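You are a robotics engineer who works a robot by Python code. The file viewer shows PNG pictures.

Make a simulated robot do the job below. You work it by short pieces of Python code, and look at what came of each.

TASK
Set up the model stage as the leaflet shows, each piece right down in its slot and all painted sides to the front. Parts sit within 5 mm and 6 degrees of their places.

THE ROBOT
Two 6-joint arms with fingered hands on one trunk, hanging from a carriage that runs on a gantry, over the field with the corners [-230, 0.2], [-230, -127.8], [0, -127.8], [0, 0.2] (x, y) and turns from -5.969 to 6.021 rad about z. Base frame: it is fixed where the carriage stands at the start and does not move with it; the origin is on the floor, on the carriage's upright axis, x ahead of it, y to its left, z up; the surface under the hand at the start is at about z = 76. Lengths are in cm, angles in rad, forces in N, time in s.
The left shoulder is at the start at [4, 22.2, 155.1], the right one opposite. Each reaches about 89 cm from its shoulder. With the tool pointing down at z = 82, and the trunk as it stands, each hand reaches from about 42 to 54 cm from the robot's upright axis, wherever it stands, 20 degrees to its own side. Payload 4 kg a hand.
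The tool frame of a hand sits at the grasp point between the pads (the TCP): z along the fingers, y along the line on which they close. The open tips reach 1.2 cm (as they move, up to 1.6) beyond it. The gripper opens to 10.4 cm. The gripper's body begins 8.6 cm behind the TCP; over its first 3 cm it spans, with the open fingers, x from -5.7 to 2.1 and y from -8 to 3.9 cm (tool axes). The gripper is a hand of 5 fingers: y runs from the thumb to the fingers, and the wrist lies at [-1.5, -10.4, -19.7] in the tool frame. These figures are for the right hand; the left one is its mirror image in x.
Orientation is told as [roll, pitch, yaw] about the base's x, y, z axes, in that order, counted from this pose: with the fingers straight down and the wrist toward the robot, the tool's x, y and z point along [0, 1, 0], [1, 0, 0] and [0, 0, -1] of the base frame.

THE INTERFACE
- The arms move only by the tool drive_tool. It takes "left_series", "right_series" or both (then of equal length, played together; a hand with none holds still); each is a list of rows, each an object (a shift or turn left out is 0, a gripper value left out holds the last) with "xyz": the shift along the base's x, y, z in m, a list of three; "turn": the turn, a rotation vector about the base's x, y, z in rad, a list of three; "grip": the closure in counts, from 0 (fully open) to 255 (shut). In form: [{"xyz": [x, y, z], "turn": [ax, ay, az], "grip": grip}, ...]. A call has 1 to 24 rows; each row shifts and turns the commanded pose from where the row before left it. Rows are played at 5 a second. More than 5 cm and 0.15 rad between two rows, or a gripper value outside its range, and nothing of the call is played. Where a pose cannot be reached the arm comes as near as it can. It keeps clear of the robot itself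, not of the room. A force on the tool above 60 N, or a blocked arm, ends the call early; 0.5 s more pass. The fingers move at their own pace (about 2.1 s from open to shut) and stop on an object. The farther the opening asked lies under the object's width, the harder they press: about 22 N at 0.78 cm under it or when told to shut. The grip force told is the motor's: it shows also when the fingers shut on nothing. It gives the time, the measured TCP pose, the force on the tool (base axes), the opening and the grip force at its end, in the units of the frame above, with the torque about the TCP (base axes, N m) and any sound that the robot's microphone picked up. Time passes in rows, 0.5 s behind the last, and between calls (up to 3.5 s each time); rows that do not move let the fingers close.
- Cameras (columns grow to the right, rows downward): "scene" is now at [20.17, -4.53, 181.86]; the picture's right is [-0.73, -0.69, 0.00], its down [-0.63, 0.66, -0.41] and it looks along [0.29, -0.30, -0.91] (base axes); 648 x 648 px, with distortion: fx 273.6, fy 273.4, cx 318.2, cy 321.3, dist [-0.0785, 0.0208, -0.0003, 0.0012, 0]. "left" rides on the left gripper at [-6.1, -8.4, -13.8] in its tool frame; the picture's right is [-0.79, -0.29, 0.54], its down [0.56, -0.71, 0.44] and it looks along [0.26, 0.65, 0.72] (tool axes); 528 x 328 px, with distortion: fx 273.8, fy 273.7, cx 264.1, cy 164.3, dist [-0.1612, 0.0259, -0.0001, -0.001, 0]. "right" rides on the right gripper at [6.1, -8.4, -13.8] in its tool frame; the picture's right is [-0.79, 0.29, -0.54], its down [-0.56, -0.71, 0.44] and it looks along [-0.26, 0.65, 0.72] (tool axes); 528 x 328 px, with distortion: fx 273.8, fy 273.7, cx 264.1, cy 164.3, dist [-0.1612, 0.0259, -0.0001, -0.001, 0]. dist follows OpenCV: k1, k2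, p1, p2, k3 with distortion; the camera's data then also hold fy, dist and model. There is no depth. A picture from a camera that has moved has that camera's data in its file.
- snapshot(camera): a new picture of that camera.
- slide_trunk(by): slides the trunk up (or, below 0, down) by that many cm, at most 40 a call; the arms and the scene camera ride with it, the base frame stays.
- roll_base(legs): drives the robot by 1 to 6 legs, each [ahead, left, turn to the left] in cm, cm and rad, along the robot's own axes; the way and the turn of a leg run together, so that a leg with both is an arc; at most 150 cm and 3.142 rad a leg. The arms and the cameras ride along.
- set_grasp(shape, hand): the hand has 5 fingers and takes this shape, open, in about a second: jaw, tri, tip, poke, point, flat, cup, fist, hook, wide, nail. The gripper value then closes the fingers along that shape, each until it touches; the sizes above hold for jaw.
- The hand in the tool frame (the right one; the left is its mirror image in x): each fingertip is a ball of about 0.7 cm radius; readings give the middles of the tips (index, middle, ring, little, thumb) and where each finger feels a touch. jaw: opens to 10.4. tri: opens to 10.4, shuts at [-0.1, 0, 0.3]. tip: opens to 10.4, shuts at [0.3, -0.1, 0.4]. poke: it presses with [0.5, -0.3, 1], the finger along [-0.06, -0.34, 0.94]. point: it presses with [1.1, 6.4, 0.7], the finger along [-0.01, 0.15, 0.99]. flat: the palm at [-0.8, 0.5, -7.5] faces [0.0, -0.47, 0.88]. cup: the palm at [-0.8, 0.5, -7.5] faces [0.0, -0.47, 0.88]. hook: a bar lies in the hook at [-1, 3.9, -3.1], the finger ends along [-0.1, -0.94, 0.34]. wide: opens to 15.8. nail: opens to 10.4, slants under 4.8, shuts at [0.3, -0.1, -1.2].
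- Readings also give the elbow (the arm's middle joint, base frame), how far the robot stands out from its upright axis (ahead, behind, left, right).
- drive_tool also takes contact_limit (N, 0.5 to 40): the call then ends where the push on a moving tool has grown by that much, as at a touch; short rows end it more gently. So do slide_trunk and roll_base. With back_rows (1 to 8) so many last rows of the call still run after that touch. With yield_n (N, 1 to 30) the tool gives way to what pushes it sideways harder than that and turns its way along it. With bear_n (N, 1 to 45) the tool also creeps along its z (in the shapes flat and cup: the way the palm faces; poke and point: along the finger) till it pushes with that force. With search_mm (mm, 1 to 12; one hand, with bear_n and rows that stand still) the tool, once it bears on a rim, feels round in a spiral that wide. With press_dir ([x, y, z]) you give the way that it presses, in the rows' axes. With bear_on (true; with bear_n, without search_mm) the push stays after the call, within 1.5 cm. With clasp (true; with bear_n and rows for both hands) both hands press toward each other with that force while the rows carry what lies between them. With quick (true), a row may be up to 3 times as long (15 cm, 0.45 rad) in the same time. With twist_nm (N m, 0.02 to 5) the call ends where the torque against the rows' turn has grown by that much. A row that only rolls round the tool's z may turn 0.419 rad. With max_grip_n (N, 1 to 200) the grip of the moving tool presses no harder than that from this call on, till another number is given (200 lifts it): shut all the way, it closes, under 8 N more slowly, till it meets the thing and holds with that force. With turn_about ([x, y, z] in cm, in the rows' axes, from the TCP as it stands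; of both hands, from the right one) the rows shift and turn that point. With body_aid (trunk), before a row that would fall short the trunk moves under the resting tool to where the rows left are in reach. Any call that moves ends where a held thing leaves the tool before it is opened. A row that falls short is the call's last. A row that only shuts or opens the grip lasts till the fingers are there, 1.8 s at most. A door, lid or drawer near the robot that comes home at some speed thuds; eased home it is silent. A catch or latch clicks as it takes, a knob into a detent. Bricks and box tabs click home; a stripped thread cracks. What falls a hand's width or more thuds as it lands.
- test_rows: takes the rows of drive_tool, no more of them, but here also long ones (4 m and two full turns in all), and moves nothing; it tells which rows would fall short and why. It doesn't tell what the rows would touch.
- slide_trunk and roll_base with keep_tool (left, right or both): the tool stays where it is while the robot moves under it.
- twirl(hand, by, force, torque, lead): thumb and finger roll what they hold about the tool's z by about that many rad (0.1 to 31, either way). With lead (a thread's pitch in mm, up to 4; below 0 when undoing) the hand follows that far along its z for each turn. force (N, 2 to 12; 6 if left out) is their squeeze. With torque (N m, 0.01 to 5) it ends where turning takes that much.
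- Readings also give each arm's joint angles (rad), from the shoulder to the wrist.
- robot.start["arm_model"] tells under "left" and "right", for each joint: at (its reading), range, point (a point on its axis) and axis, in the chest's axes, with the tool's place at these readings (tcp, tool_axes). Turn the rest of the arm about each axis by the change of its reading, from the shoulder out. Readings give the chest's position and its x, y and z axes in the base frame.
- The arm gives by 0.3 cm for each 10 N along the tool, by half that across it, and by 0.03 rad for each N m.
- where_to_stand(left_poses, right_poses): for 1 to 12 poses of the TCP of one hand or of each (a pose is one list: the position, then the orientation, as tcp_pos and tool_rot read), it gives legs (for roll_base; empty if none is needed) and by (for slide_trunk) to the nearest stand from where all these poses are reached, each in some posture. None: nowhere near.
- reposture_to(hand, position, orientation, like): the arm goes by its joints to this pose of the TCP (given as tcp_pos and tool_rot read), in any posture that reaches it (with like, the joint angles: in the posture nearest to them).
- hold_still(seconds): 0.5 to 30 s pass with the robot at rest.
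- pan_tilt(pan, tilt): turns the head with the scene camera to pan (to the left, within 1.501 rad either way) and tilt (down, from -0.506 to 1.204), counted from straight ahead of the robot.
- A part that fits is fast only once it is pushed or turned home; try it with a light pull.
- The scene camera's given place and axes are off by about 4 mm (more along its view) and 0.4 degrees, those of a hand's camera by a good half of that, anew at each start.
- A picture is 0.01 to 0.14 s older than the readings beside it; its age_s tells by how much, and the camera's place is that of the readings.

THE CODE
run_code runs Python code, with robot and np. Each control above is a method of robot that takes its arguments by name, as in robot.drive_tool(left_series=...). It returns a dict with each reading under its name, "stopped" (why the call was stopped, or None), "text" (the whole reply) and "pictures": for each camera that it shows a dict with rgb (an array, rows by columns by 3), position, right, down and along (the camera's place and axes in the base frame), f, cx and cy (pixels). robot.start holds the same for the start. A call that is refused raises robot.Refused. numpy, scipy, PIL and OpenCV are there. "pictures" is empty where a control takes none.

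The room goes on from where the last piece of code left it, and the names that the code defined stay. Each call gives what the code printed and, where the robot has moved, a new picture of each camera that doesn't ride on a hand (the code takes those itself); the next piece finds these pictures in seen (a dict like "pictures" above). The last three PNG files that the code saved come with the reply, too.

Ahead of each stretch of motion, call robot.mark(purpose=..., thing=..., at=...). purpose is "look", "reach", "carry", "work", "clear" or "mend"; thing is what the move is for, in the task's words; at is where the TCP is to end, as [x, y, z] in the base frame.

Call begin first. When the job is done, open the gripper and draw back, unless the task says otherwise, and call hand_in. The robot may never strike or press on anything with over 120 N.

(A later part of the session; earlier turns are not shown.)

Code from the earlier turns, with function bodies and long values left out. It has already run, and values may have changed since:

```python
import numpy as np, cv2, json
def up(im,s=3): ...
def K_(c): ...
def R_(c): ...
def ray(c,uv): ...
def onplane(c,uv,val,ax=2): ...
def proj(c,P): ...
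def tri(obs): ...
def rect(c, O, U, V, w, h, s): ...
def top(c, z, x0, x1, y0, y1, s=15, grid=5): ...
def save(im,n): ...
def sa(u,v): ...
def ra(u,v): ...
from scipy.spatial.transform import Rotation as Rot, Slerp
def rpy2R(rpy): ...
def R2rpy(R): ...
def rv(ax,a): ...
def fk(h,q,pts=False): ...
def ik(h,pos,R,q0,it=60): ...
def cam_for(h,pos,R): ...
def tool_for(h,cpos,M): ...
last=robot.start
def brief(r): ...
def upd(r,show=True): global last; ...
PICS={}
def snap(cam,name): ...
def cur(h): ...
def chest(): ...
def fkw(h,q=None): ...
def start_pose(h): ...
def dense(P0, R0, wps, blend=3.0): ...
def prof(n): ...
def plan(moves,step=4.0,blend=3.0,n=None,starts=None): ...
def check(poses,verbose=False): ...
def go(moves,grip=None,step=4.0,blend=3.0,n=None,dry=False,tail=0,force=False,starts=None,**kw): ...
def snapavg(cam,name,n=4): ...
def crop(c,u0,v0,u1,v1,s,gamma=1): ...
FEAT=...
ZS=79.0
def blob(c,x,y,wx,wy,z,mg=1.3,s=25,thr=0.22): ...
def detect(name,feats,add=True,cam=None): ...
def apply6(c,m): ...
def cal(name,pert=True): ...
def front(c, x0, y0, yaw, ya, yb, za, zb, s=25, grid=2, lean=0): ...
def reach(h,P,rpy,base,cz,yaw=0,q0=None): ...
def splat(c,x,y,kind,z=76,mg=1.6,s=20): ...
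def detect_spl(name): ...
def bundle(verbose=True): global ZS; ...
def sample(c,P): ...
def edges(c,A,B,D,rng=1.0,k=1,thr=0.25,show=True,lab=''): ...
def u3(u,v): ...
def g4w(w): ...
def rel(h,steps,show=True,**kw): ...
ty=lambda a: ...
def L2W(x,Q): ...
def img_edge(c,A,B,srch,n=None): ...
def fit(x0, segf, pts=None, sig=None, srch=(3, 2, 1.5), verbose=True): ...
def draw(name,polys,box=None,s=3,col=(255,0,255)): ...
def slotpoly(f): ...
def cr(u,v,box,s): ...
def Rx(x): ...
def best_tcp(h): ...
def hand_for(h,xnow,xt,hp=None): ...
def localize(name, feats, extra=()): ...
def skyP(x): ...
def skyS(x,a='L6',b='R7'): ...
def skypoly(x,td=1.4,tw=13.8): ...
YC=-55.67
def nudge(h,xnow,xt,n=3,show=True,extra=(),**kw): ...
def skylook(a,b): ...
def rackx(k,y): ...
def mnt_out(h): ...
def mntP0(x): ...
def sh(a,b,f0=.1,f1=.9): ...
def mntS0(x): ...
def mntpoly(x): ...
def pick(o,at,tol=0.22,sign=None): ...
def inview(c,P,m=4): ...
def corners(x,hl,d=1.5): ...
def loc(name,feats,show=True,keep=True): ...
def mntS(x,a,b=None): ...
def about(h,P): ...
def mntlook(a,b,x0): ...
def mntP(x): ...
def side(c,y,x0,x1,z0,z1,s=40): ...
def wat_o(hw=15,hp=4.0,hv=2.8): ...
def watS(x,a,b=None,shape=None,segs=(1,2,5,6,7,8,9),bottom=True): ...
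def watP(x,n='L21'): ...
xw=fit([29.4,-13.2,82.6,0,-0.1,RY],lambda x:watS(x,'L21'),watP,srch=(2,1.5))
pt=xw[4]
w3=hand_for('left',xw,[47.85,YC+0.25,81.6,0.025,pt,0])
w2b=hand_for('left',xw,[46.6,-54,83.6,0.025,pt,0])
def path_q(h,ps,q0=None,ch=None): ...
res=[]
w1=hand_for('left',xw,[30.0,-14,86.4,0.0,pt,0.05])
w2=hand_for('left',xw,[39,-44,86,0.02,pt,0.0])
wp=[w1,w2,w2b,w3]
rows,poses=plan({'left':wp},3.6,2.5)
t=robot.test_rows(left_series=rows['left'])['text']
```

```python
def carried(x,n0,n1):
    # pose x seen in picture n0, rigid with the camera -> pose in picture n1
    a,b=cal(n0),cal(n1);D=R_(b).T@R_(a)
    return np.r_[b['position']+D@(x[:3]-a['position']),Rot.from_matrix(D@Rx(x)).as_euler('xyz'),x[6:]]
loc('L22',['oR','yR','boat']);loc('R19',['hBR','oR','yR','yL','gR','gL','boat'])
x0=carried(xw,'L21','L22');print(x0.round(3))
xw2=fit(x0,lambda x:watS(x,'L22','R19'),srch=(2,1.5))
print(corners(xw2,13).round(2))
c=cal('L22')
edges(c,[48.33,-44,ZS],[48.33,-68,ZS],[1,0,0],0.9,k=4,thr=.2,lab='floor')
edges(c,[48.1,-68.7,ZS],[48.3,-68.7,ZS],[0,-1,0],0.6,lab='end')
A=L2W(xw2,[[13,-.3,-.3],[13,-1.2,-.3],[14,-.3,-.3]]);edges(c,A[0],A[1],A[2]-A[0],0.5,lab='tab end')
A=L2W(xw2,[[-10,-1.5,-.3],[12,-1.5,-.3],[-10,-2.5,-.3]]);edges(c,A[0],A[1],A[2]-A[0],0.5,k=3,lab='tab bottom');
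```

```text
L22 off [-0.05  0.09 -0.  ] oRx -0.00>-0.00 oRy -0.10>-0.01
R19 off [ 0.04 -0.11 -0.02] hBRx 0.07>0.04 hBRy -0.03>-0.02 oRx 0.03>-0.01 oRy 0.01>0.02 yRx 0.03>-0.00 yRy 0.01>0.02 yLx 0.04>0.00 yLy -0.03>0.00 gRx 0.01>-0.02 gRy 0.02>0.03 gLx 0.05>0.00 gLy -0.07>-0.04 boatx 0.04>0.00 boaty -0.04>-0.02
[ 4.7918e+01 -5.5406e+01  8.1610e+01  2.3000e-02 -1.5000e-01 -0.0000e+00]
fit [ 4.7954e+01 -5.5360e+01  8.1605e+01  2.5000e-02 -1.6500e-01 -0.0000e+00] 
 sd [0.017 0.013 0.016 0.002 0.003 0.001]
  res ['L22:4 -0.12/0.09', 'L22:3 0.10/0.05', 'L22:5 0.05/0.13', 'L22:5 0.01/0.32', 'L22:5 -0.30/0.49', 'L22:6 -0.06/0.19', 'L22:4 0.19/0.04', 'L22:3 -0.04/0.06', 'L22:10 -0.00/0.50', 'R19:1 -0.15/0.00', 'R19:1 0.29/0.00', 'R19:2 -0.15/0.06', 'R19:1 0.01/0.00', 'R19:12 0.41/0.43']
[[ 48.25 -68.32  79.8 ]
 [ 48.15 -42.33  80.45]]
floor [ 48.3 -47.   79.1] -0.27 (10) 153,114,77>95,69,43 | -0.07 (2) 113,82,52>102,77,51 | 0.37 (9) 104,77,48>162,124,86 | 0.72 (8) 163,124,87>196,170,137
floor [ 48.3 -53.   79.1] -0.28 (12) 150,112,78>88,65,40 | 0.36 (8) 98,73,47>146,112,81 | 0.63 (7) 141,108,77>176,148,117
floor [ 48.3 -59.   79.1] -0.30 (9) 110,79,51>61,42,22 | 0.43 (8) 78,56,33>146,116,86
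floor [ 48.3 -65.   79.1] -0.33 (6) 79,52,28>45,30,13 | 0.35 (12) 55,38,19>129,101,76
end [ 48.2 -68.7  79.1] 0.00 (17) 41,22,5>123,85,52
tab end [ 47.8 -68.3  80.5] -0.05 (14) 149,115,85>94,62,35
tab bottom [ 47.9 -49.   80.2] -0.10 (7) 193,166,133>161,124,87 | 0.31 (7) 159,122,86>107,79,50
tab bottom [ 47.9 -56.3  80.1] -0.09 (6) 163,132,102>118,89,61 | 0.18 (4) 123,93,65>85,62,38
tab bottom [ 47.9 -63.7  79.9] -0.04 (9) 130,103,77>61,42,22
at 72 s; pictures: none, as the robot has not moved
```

```python
C=corners(xw2,13)[0]
rel('left',[{'d':(0.07,0.0,-0.3),'t':(0,0,-0.004)},{'d':(0,0,-0.25)},{'d':(0,0,-0.2)},{'d':(0,0,-0.2)},{'d':(0,0,-0.15)}],contact_limit=4,turn_about=about('left',C))
def watlook(a,b,xp,np_):
    snapavg('left',a,2);snapavg('right',b,2)
    loc(a,['oR','yR','boat']);loc(b,['hBR','oR','yR','yL','gR','gL','boat'],False)
    x=fit(carried(xp,np_,a),lambda x:watS(x,a,b),srch=(3,2,1.5));print(corners(x,13).round(2))
    edges(cal(a),[48.33,-44,ZS],[48.33,-68,ZS],[1,0,0],0.9,k=4,thr=.25,lab='floor')
    save(top(cal(a),ZS,44,52,-72,-41,48,grid=1),'a.png');return x
xw3=watlook('L23','R20',xw2,'L22')
```

```text
t 73.7 stop=None left [47.7, -55.79, 82.46] [0.035, -0.308, -0.134] F [-0.2, -0.9, -0.3] T [0.0, 0.0, 0.0] w 0.16 gf 21.8
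    left_touch [[-0.63, 0.36, 0.31], [0.87, 0.16, 0.33], None, None, [0.12, -0.27, 0.28]]
L23 off [-0.11  0.16 -0.01] oRx 0.07>0.00 oRy -0.11>-0.01
fit [ 4.8049e+01 -5.5321e+01  8.0524e+01  2.2000e-02 -1.7000e-01 -3.0000e-03] 
 sd [0.02  0.014 0.019 0.002 0.004 0.002]
  res ['L23:4 -0.17/0.10', 'L23:3 0.20/0.05', 'L23:5 0.02/0.10', 'L23:5 0.04/0.28', 'L23:5 -0.28/0.45', 'L23:5 -0.13/0.37', 'L23:4 0.15/0.02', 'L23:3 0.03/0.02', 'L23:9 -0.12/0.29', 'R20:1 0.07/0.00', 'R20:1 0.13/0.00', 'R20:2 -0.12/0.04', 'R20:1 0.45/0.00', 'R20:12 0.46/0.38']
[[ 48.32 -68.28  78.76]
 [ 48.29 -42.29  79.33]]
floor [ 48.3 -47.   79.1] -0.35 (10) 135,99,66>119,93,69 | -0.17 (16) 108,78,50>165,138,110
floor [ 48.3 -53.   79.1] -0.69 (2) 146,105,70>129,93,61 | -0.42 (2) 132,94,62>128,101,75 | -0.26 (6) 124,90,61>144,120,95 | 0.35 (2) 160,134,108>148,125,100 | 0.61 (3) 151,127,102>121,105,87
floor [ 48.3 -59.   79.1] -0.31 (5) 91,64,39>112,89,66 | -0.09 (1) 104,81,59>121,96,72 | 0.72 (5) 135,109,85>91,118,114
floor [ 48.3 -65.   79.1] -0.32 (9) 62,40,19>99,77,58 | 0.43 (3) 119,91,68>102,100,86 | 0.61 (8) 125,103,82>56,96,95 | 0.81 (5) 72,90,83>65,113,113
at 74 s; pictures: scene, a.png
```

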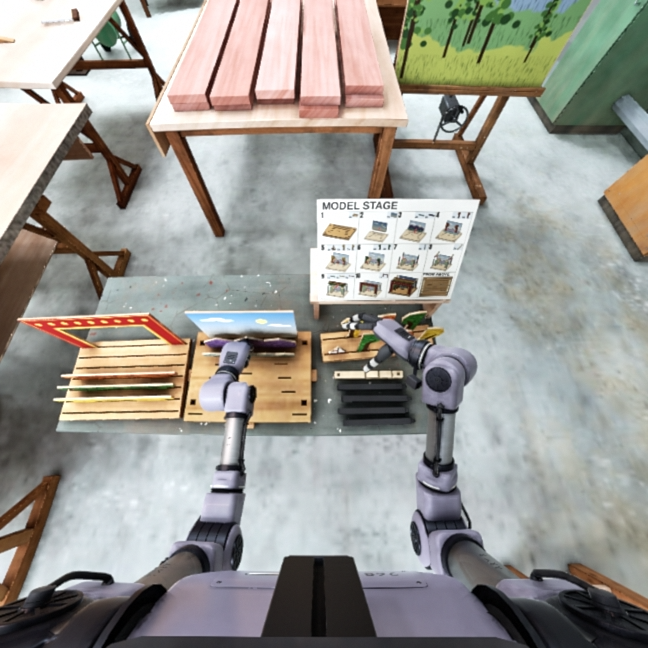

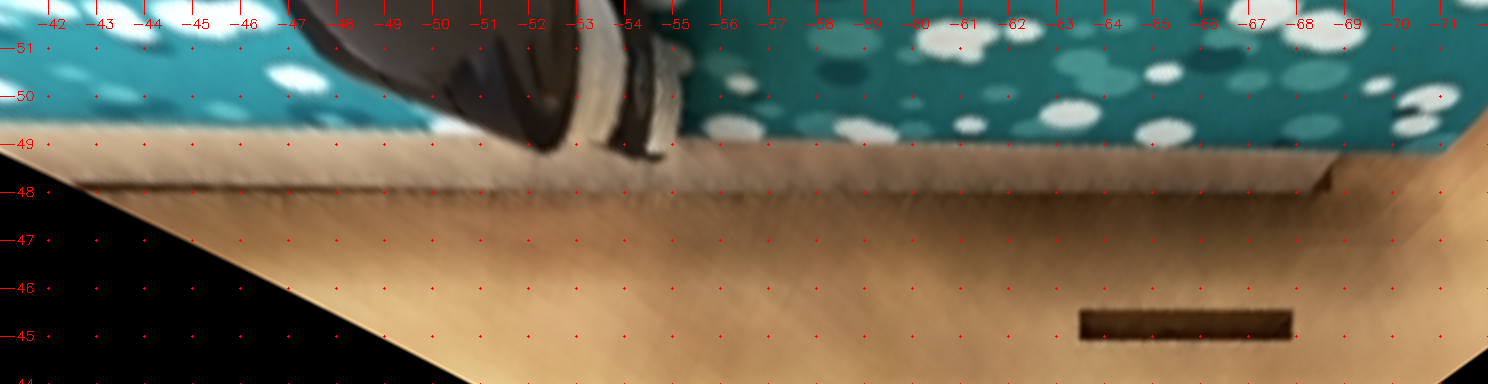

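```python
robot.mark(purpose='work',thing='water flat',at=[48.15,-56.1,81.1])
rel('left',[{'d':(0,-0.28,0)},{'d':(0,-0.27,0)},{'d':(0.08,0,-0.12),'t':(-0.011,0,0)},{'d':(0.1,0,-0.15),'t':(-0.011,0,0)},{'d':(0.1,0.05,-0.25)},{'d':(0.1,0.05,-0.3)},{'d':(0.07,0,-0.3)},{'d':(0,0,-0.25)},{'d':(0,0,-0.2)},{},{}],contact_limit=14,turn_about=about('left',[48.3,-55.3,79.05]))
snapavg('left','L24',2);snapavg('right','R21',2)
loc('L24',['oR','yR','boat']);loc('R21',['hBR','oR','yR','yL','gR','gL','boat'],False)
save(top(cal('L24'),ZS,44,52,-72,-41,48,grid=1),'a.png');save(crop(PICS['R21'],60,120,250,295,6),'b.png')
```

```text
t 76.1 stop=None left [48.16, -56.09, 81.09] [0.016, -0.309, -0.128] F [-4.4, 0.1, 5.4] T [-0.01, 0.07, 0.01] w 0.17 gf 21.9
    left_mean force [-4.7, -0.02, 5.74]
    left_touch [[-0.62, 0.38, 0.22], [0.83, 0.22, 0.16], None, None, [0.15, -0.41, 0.38]]
    right_mean force [-0.03, -0.1, 0.08]
L24 off [-0.1  -0.01  0.01] oRx 0.00>0.00 oRy 0.15>0.01
at 76 s; pictures: scene, a.png, b.png
```

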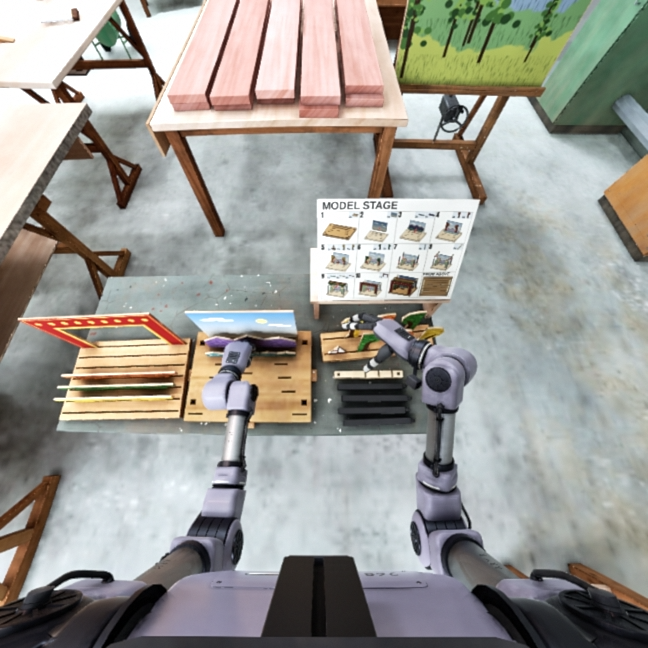

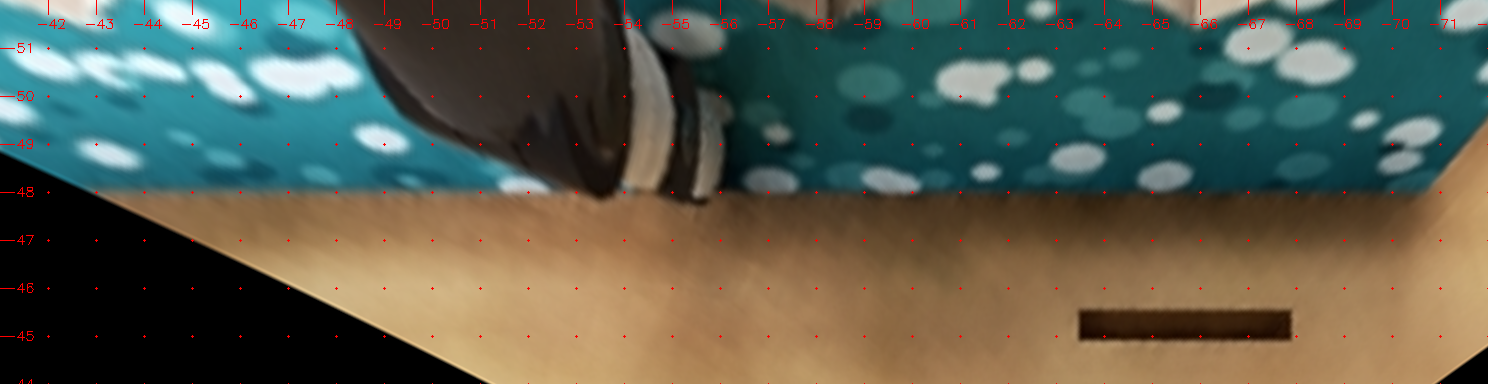

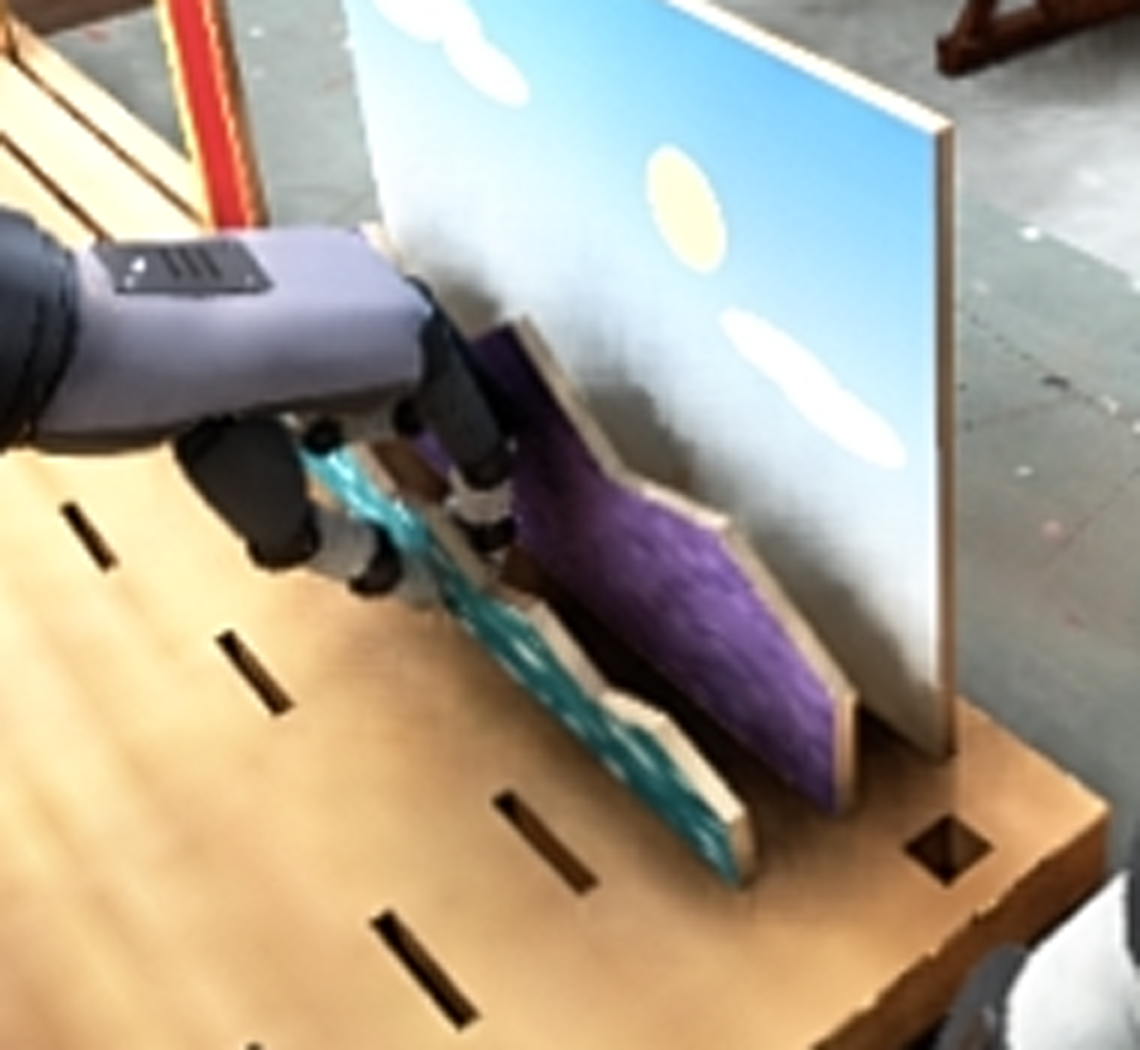

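```python
robot.mark(purpose='clear',thing='water flat',at=[47,-56,86])
rel('left',[{'d':(-0.1,0,0.15),'g':g4w(0.9)},{'d':(-0.1,0,0.05),'t':(0,-0.05,0),'g':g4w(1.3)},{'d':(-0.05,0,0.1),'t':(0,-0.06,0)},{},{}])
c=cal('R1')
for z in (78.15,):
  for n in ('R1','S2','S1'):
    for (A,B) in (([48.5,-88.5,z],[48.65,-90.5,z]),([49.2,-97,z],[49.35,-99.5,z]),([50.5,-115,z],[50.6,-117,z]),([53.9,-81,z],[54.15,-85,z]),([55.9,-115.3,z],[56,-116.8,z])):
        edges(cal(n),A,B,[1,0,0],1.0,thr=.5,lab=n)
```

```text
t 77.6 stop=None left [47.9, -56.06, 81.09] [0.031, -0.416, -0.131] F [0.7, -0.1, -0.2] T [-0.02, -0.01, 0.0] w 1.52 gf 0.0
    left_mean force [0.32, 0.08, -0.37]
    right_mean force [-0.21, -0.51, -0.23]
R1 [ 48.6 -89.5  78.2] 0.78 (23) 254,244,195>104,70,32
R1 [ 49.3 -98.2  78.2] 0.79 (26) 257,249,202>85,56,22
R1 [  50.6 -116.    78.2] 0.91 (21) 243,218,167>117,86,46
R1 [ 54.  -83.   78.2] 0.25 (21) 250,237,187>107,71,31 | 0.77 (23) 100,65,28>250,241,207
R1 [  56.  -116.    78.2] 0.95 (21) 237,202,155>118,87,52
S2 [ 48.6 -89.5  78.2] 0.74 (10) 220,186,141>134,100,60
S2 [ 49.3 -98.2  78.2] 0.71 (10) 215,183,140>126,95,56
S2 [  50.6 -116.    78.2] 0.80 (7) 174,139,99>107,76,41
S2 [ 54.  -83.   78.2] 0.16 (9) 210,174,128>131,98,58 | 0.82 (10) 134,102,63>222,190,147
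S2 [  56.  -116.    78.2] -0.73 (2) 181,147,50>166,130,35 | 0.18 (2) 174,141,59>191,159,88
S1 [ 48.6 -89.5  78.2] 0.69 (7) 206,170,126>144,109,69
S1 [ 49.3 -98.2  78.2] 0.67 (7) 207,174,131>145,112,73
S1 [  50.6 -116.    78.2] 0.71 (8) 207,172,128>137,104,65
S1 [ 54.  -83.   78.2] 0.18 (9) 230,197,151>156,124,82 | 0.89 (8) 161,129,89>219,190,148
S1 [  56.  -116.    78.2] 0.77 (8) 196,168,130>127,97,63
at 78 s; pictures: scene
```

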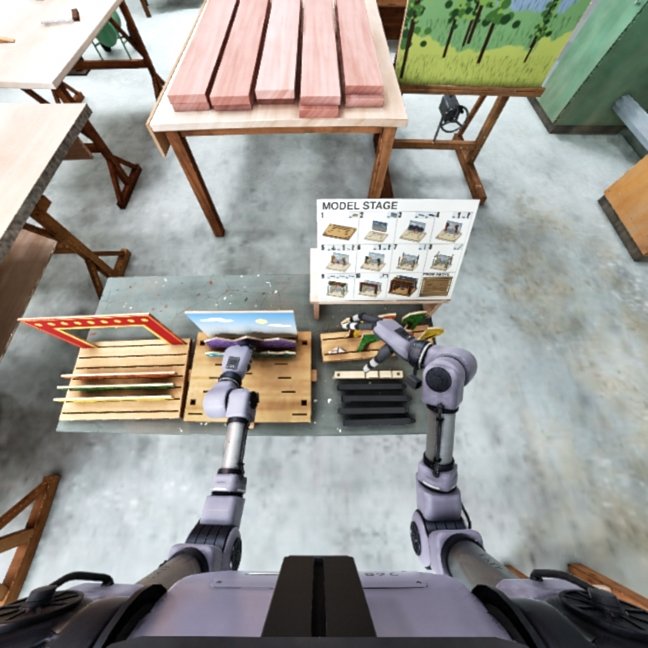

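```python
SY=0.08
def srack(row,y): return (49.63 if row==0 else 55.05)-SY*(y+89.5)
a=front(cal('R1'),srack(0,-100)-.3,-100,SY,-80,-120,76,98,36,grid=1)
b=front(cal('R1'),srack(1,-100)-.3,-100,SY,-80,-120,76,98,36,grid=1)
save(a,'a.png');save(b,'b.png')
a=front(cal('S2'),srack(0,-100)-.3,-100,SY,-80,-120,76,98,18,grid=2)
b=front(cal('S1'),srack(1,-100)-.3,-100,SY,-80,-120,76,98,18,grid=2)
save(np.hstack([a,b]),'c.png')
```

```text
at 78 s; pictures: a.png, b.png, c.png
```

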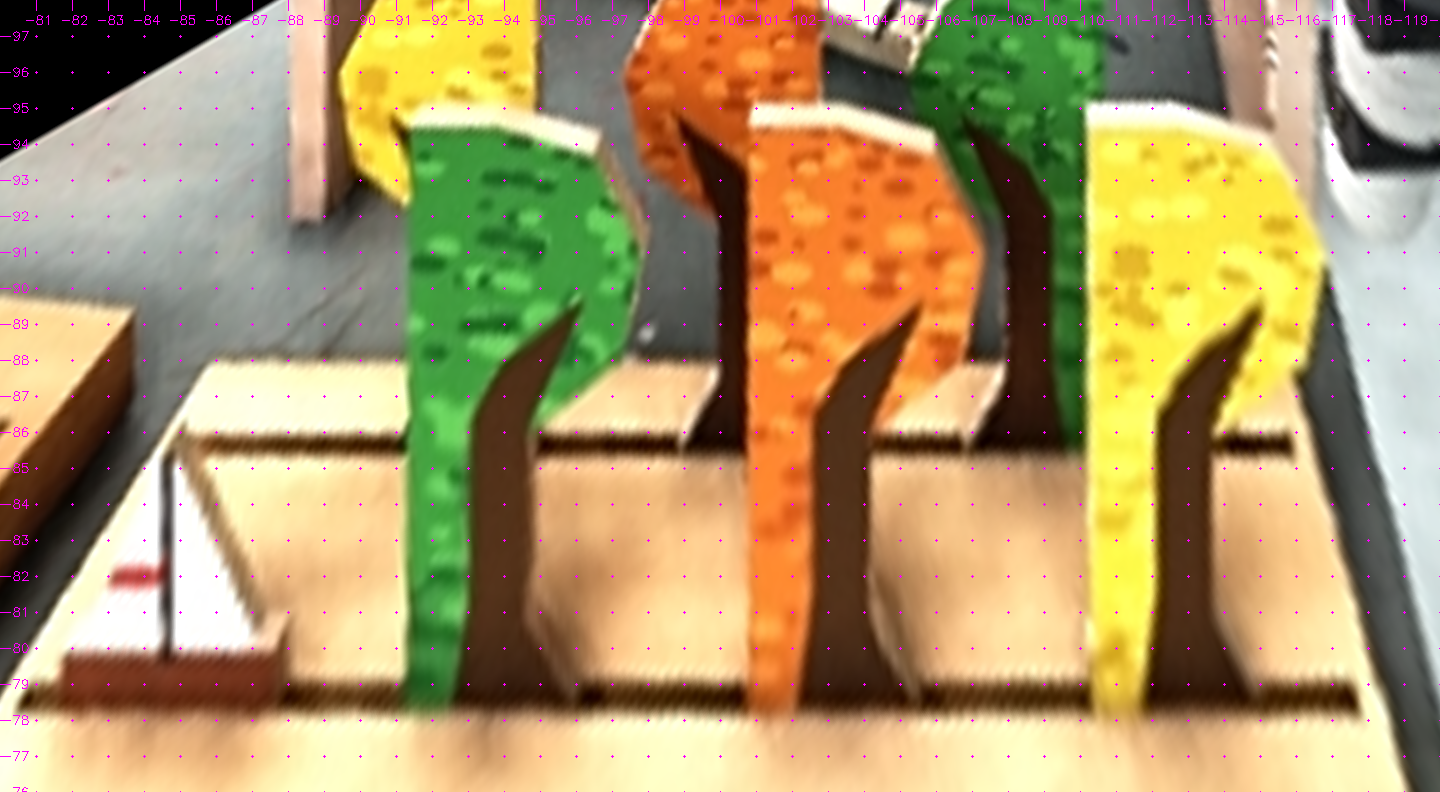

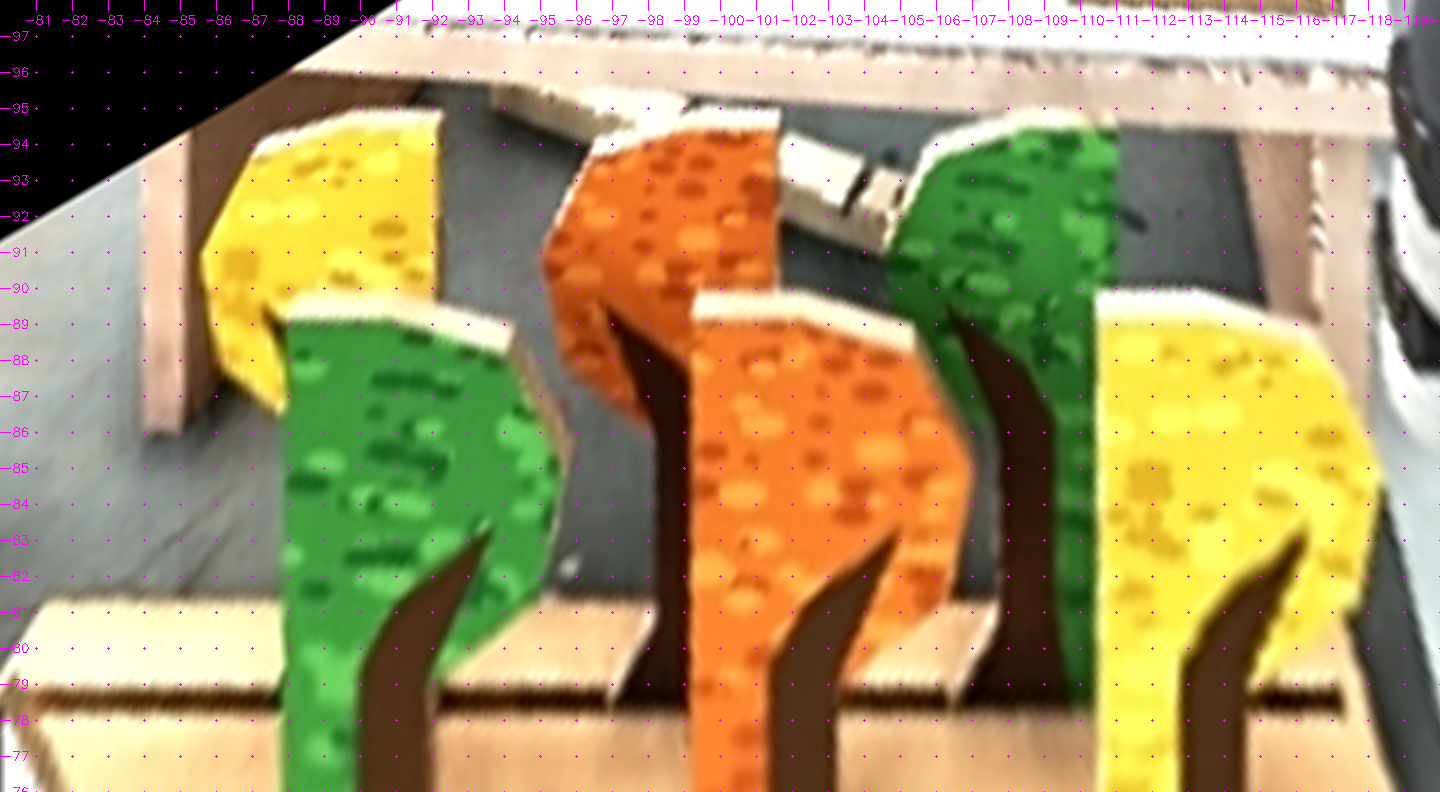

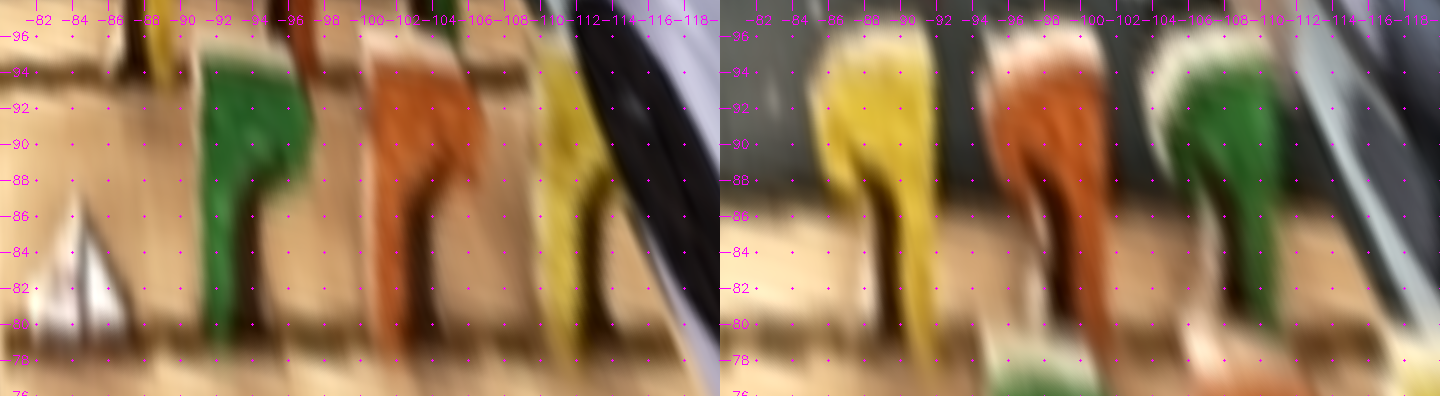

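```python
TREE={'oR':(1,-101.45+2.25),'yR':(1,-92.05+2.25),'gR':(1,-110.85+2.25),'oL':(0,-100.7-2.25),'yL':(0,-110.15-2.25),'gL':(0,-91.25-2.25),'boat':(0,-84.6)}
def okq(q,e): return e<0.1 and q[1]>-0.17 and 0.45<q[3]<2.35 and q[5]<-0.25 and q[5]>-1.8
def feas(h,poses,bx,by,cz,yaw=0):
    for P,rpy in poses:
        q,e,mg=reach(h,P,rpy,(bx,by),cz,yaw)
        if not okq(q,e):return False
    return True
def tposes(k):
    row,y=TREE[k];z=82.3 if k=='boat' else 93.0;x=srack(row,y)
    return [((x,y,z),(0,-.15,.18)),((x,y,z+5),(0,-.15,.18))],[((FEAT[k][0],FEAT[k][1],z+1),(0,-.15,.1)),((FEAT[k][0],FEAT[k][1],z+5),(0,-.15,.1))]
for bx,cz in ((0,141),(0,147),(-6,141)):
    print(bx,cz)
    for k in TREE:
        a,b=tposes(k)
        A=[by for by in range(-75,0,3) if feas('right',a,bx,by,cz)];B=[by for by in range(-60,0,3) if feas('right',b,bx,by,cz)]
        print('  ',k,'pick',A[:1],A[-1:],'place',B[:1],B[-1:])
```

```text
0 141
   oR pick [-75] [-36] place [-42] [-3]
   yR pick [-69] [-27] place [-42] [-3]
   gR pick [-75] [-48] place [-45] [-27]
   oL pick [-75] [-36] place [-21] [-3]
   yL pick [-75] [-48] place [-21] [-3]
   gL pick [-72] [-27] place [-18] [-3]
   boat pick [-63] [-27] place [-33] [-3]
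0 147
   oR pick [-75] [-42] place [-42] [-3]
   yR pick [-69] [-33] place [-45] [-3]
   gR pick [-75] [-51] place [-45] [-3]
   oL pick [-75] [-42] place [-24] [-3]
   yL pick [-75] [-51] place [-21] [-3]
   gL pick [-72] [-30] place [-18] [-3]
   boat pick [-66] [-33] place [-33] [-3]
-6 141
   oR pick [-75] [-42] place [-42] [-3]
   yR pick [-69] [-33] place [-45] [-3]
   gR pick [-75] [-54] place [-45] [-3]
   oL pick [-75] [-42] place [-24] [-3]
   yL pick [-75] [-51] place [-21] [-3]
   gL pick [-72] [-33] place [-18] [-3]
   boat pick [-66] [-30] place [-33] [-3]
at 78 s; pictures: none, as the robot has not moved
```

```python
upd(robot.set_grasp(shape='tri',hand='right'),False)
robot.mark(purpose='reach',thing='left orange tree',at=[50.7,-102.8,92.9])
P,R=cur('left');Pr,Rr=cur('right')
RT=rpy2R((0,-0.15,0.08+0.1))
wl=[(P+[-0.1,0,3.5],R),((44,-58,93),rpy2R((-0.3,-0.35,-0.25))),((41,-60,102),rpy2R((-0.6,-0.3,-0.4)))]
wr=[((49.6,-103,100.5),RT)]
rows,poses=plan({'left':wl,'right':wr},3.6,1.5)
t=robot.test_rows(left_series=rows['left'],right_series=rows['right'])['text'];print(t)
if 'every row' in t:
    go({'left':wl,'right':wr},step=3.6,blend=1.5,grip={'right':g4w(2.6)})
    R22=snapavg('right','R22',3);L25=snapavg('left','L25',2);up(R22['rgb']).save('a.png');up(L25['rgb']).save('b.png')
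    print(last['right_fingertips'])
```

```text
every row is in reach
left fingertips at the last pose, as now bent (base frame): [[41.8, -61.1, 102.7], [42.6, -60.0, 101.7], [41.7, -54.3, 105.3], [42.2, -52.7, 104.7], [39.8, -59.6, 101.6]]
right fingertips at the last pose, as now bent (base frame): [[55.2, -100.8, 101.1], [55.6, -102.8, 101.1], [48.7, -105.8, 105.6], [48.5, -107.4, 105.9], [44.0, -104.0, 99.5]]
 check left n 10 min margin 0.32 max err 0.01 max dq 0.18 q_end [-0.22  0.46  0.    2.16  1.17 -1.01 -0.11]
 check right n 10 min margin 0.33 max err 0.00 max dq 0.09 q_end [ 0.03  0.    0.    2.04  0.14 -1.29 -0.17]
t 81.0 stopped=None base [-0.41, -78.09, -0.002] chest [-0.11, -78.01, 141.19]
 left pos [40.9, -59.91, 102.22] rot [-0.597, -0.302, -0.405] F [0.6, -0.1, 0.0] T [0.01, 0.02, -0.01] w 1.51 gf 0.0
 right pos [49.57, -102.98, 100.58] rot [0.004, -0.148, 0.182] F [-0.4, 0.4, 0.2] T [-0.05, 0.01, -0.04] w 2.65 gf 0.1
  left joints allow a turn about the tool's z of: [1.571, -1.222]
  right joints allow a turn about the tool's z of: [0.349, -1.571]
  err left [-0.1   0.09  0.22] [ 0.002 -0.003 -0.004] fk [0.11 0.04 0.31]
  err right [-0.03  0.02  0.08] [0.004 0.003 0.003] fk [ 0.13 -0.    0.11]
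[[0.71, 2.07, 0.39], [-0.96, 1.96, 0.31], [-2.64, -0.77, -5.53], [-4.21, -1.07, -6.2], [-0.02, -2.12, 0.27]]
at 81 s; pictures: scene, a.png, b.png
```

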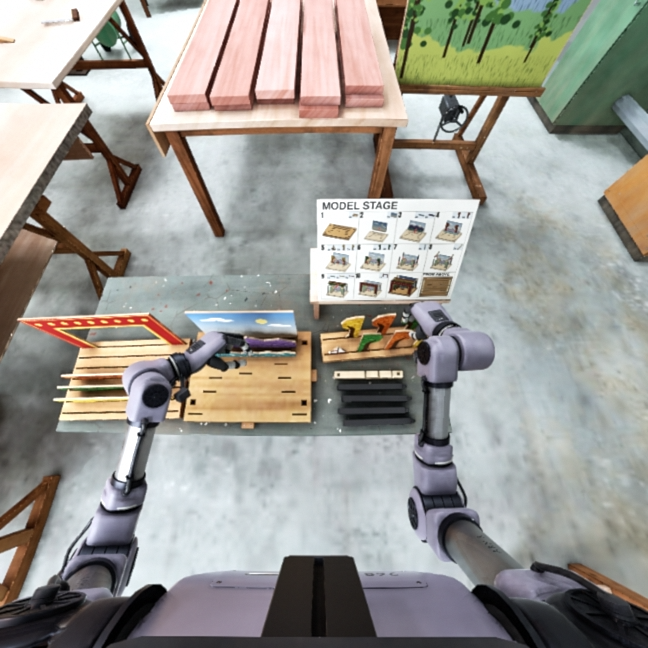

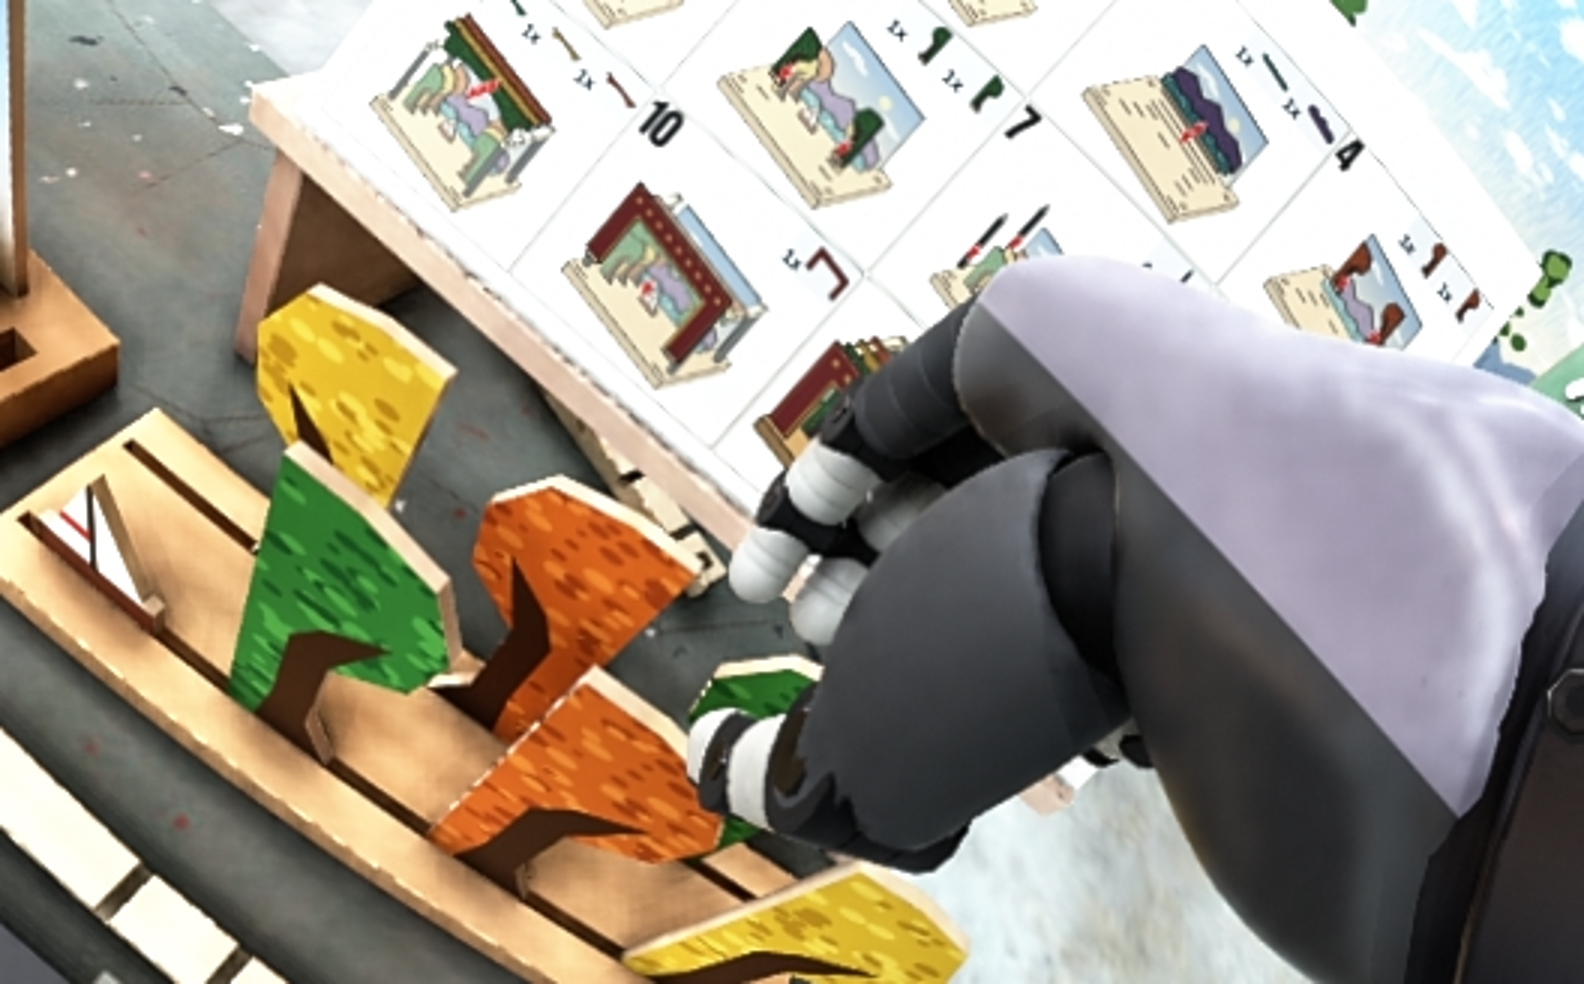

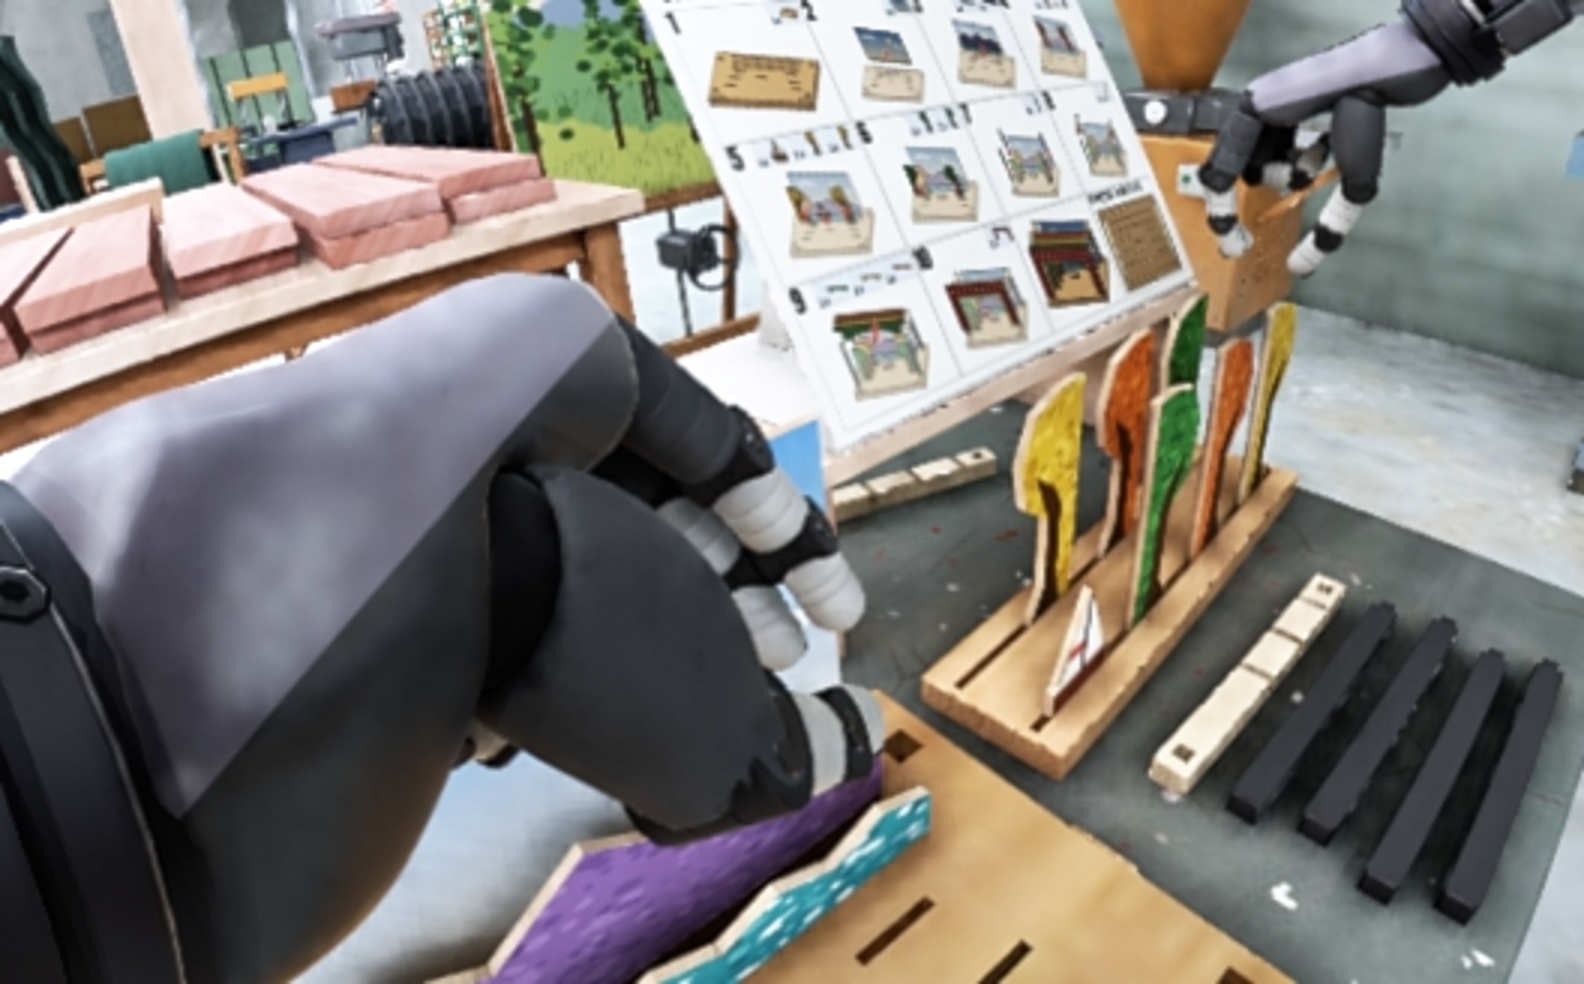

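```python
a=front(cal('R22'),srack(0,-100)-.3,-100,SY,-80,-108,77,96,55,grid=1)
save(a,'a.png')
for n in ('R22','L25','R1'):
    edges(cal(n),[srack(0,-97),-97,78.15],[srack(0,-99.5),-99.5,78.15],[1,0,0],.7,thr=.5,lab=n) if n!='L25' else None
    edges(cal(n),[srack(1,-81.5),-81.5,78.15],[srack(1,-85),-85,78.15],[1,0,0],.7,thr=.5,lab=n)
```

```text
R22 [ 50.3 -98.2  78.2] -0.31 (42) 257,238,186>49,24,1 | 0.32 (37) 58,29,4>248,201,145
R22 [ 54.6 -83.2  78.2] -0.28 (34) 257,234,180>74,36,6 | 0.33 (36) 71,37,7>258,250,201
L25 [ 54.6 -83.2  78.2] -0.17 (16) 211,179,142>84,51,22 | 0.35 (16) 91,59,29>219,190,153
R1 [ 50.3 -98.2  78.2] -0.27 (26) 255,245,198>80,51,17 | 0.31 (23) 86,53,17>251,218,162
R1 [ 54.6 -83.2  78.2] -0.26 (22) 252,240,191>100,66,27 | 0.26 (23) 100,66,29>252,243,209
at 81 s; pictures: a.png
```

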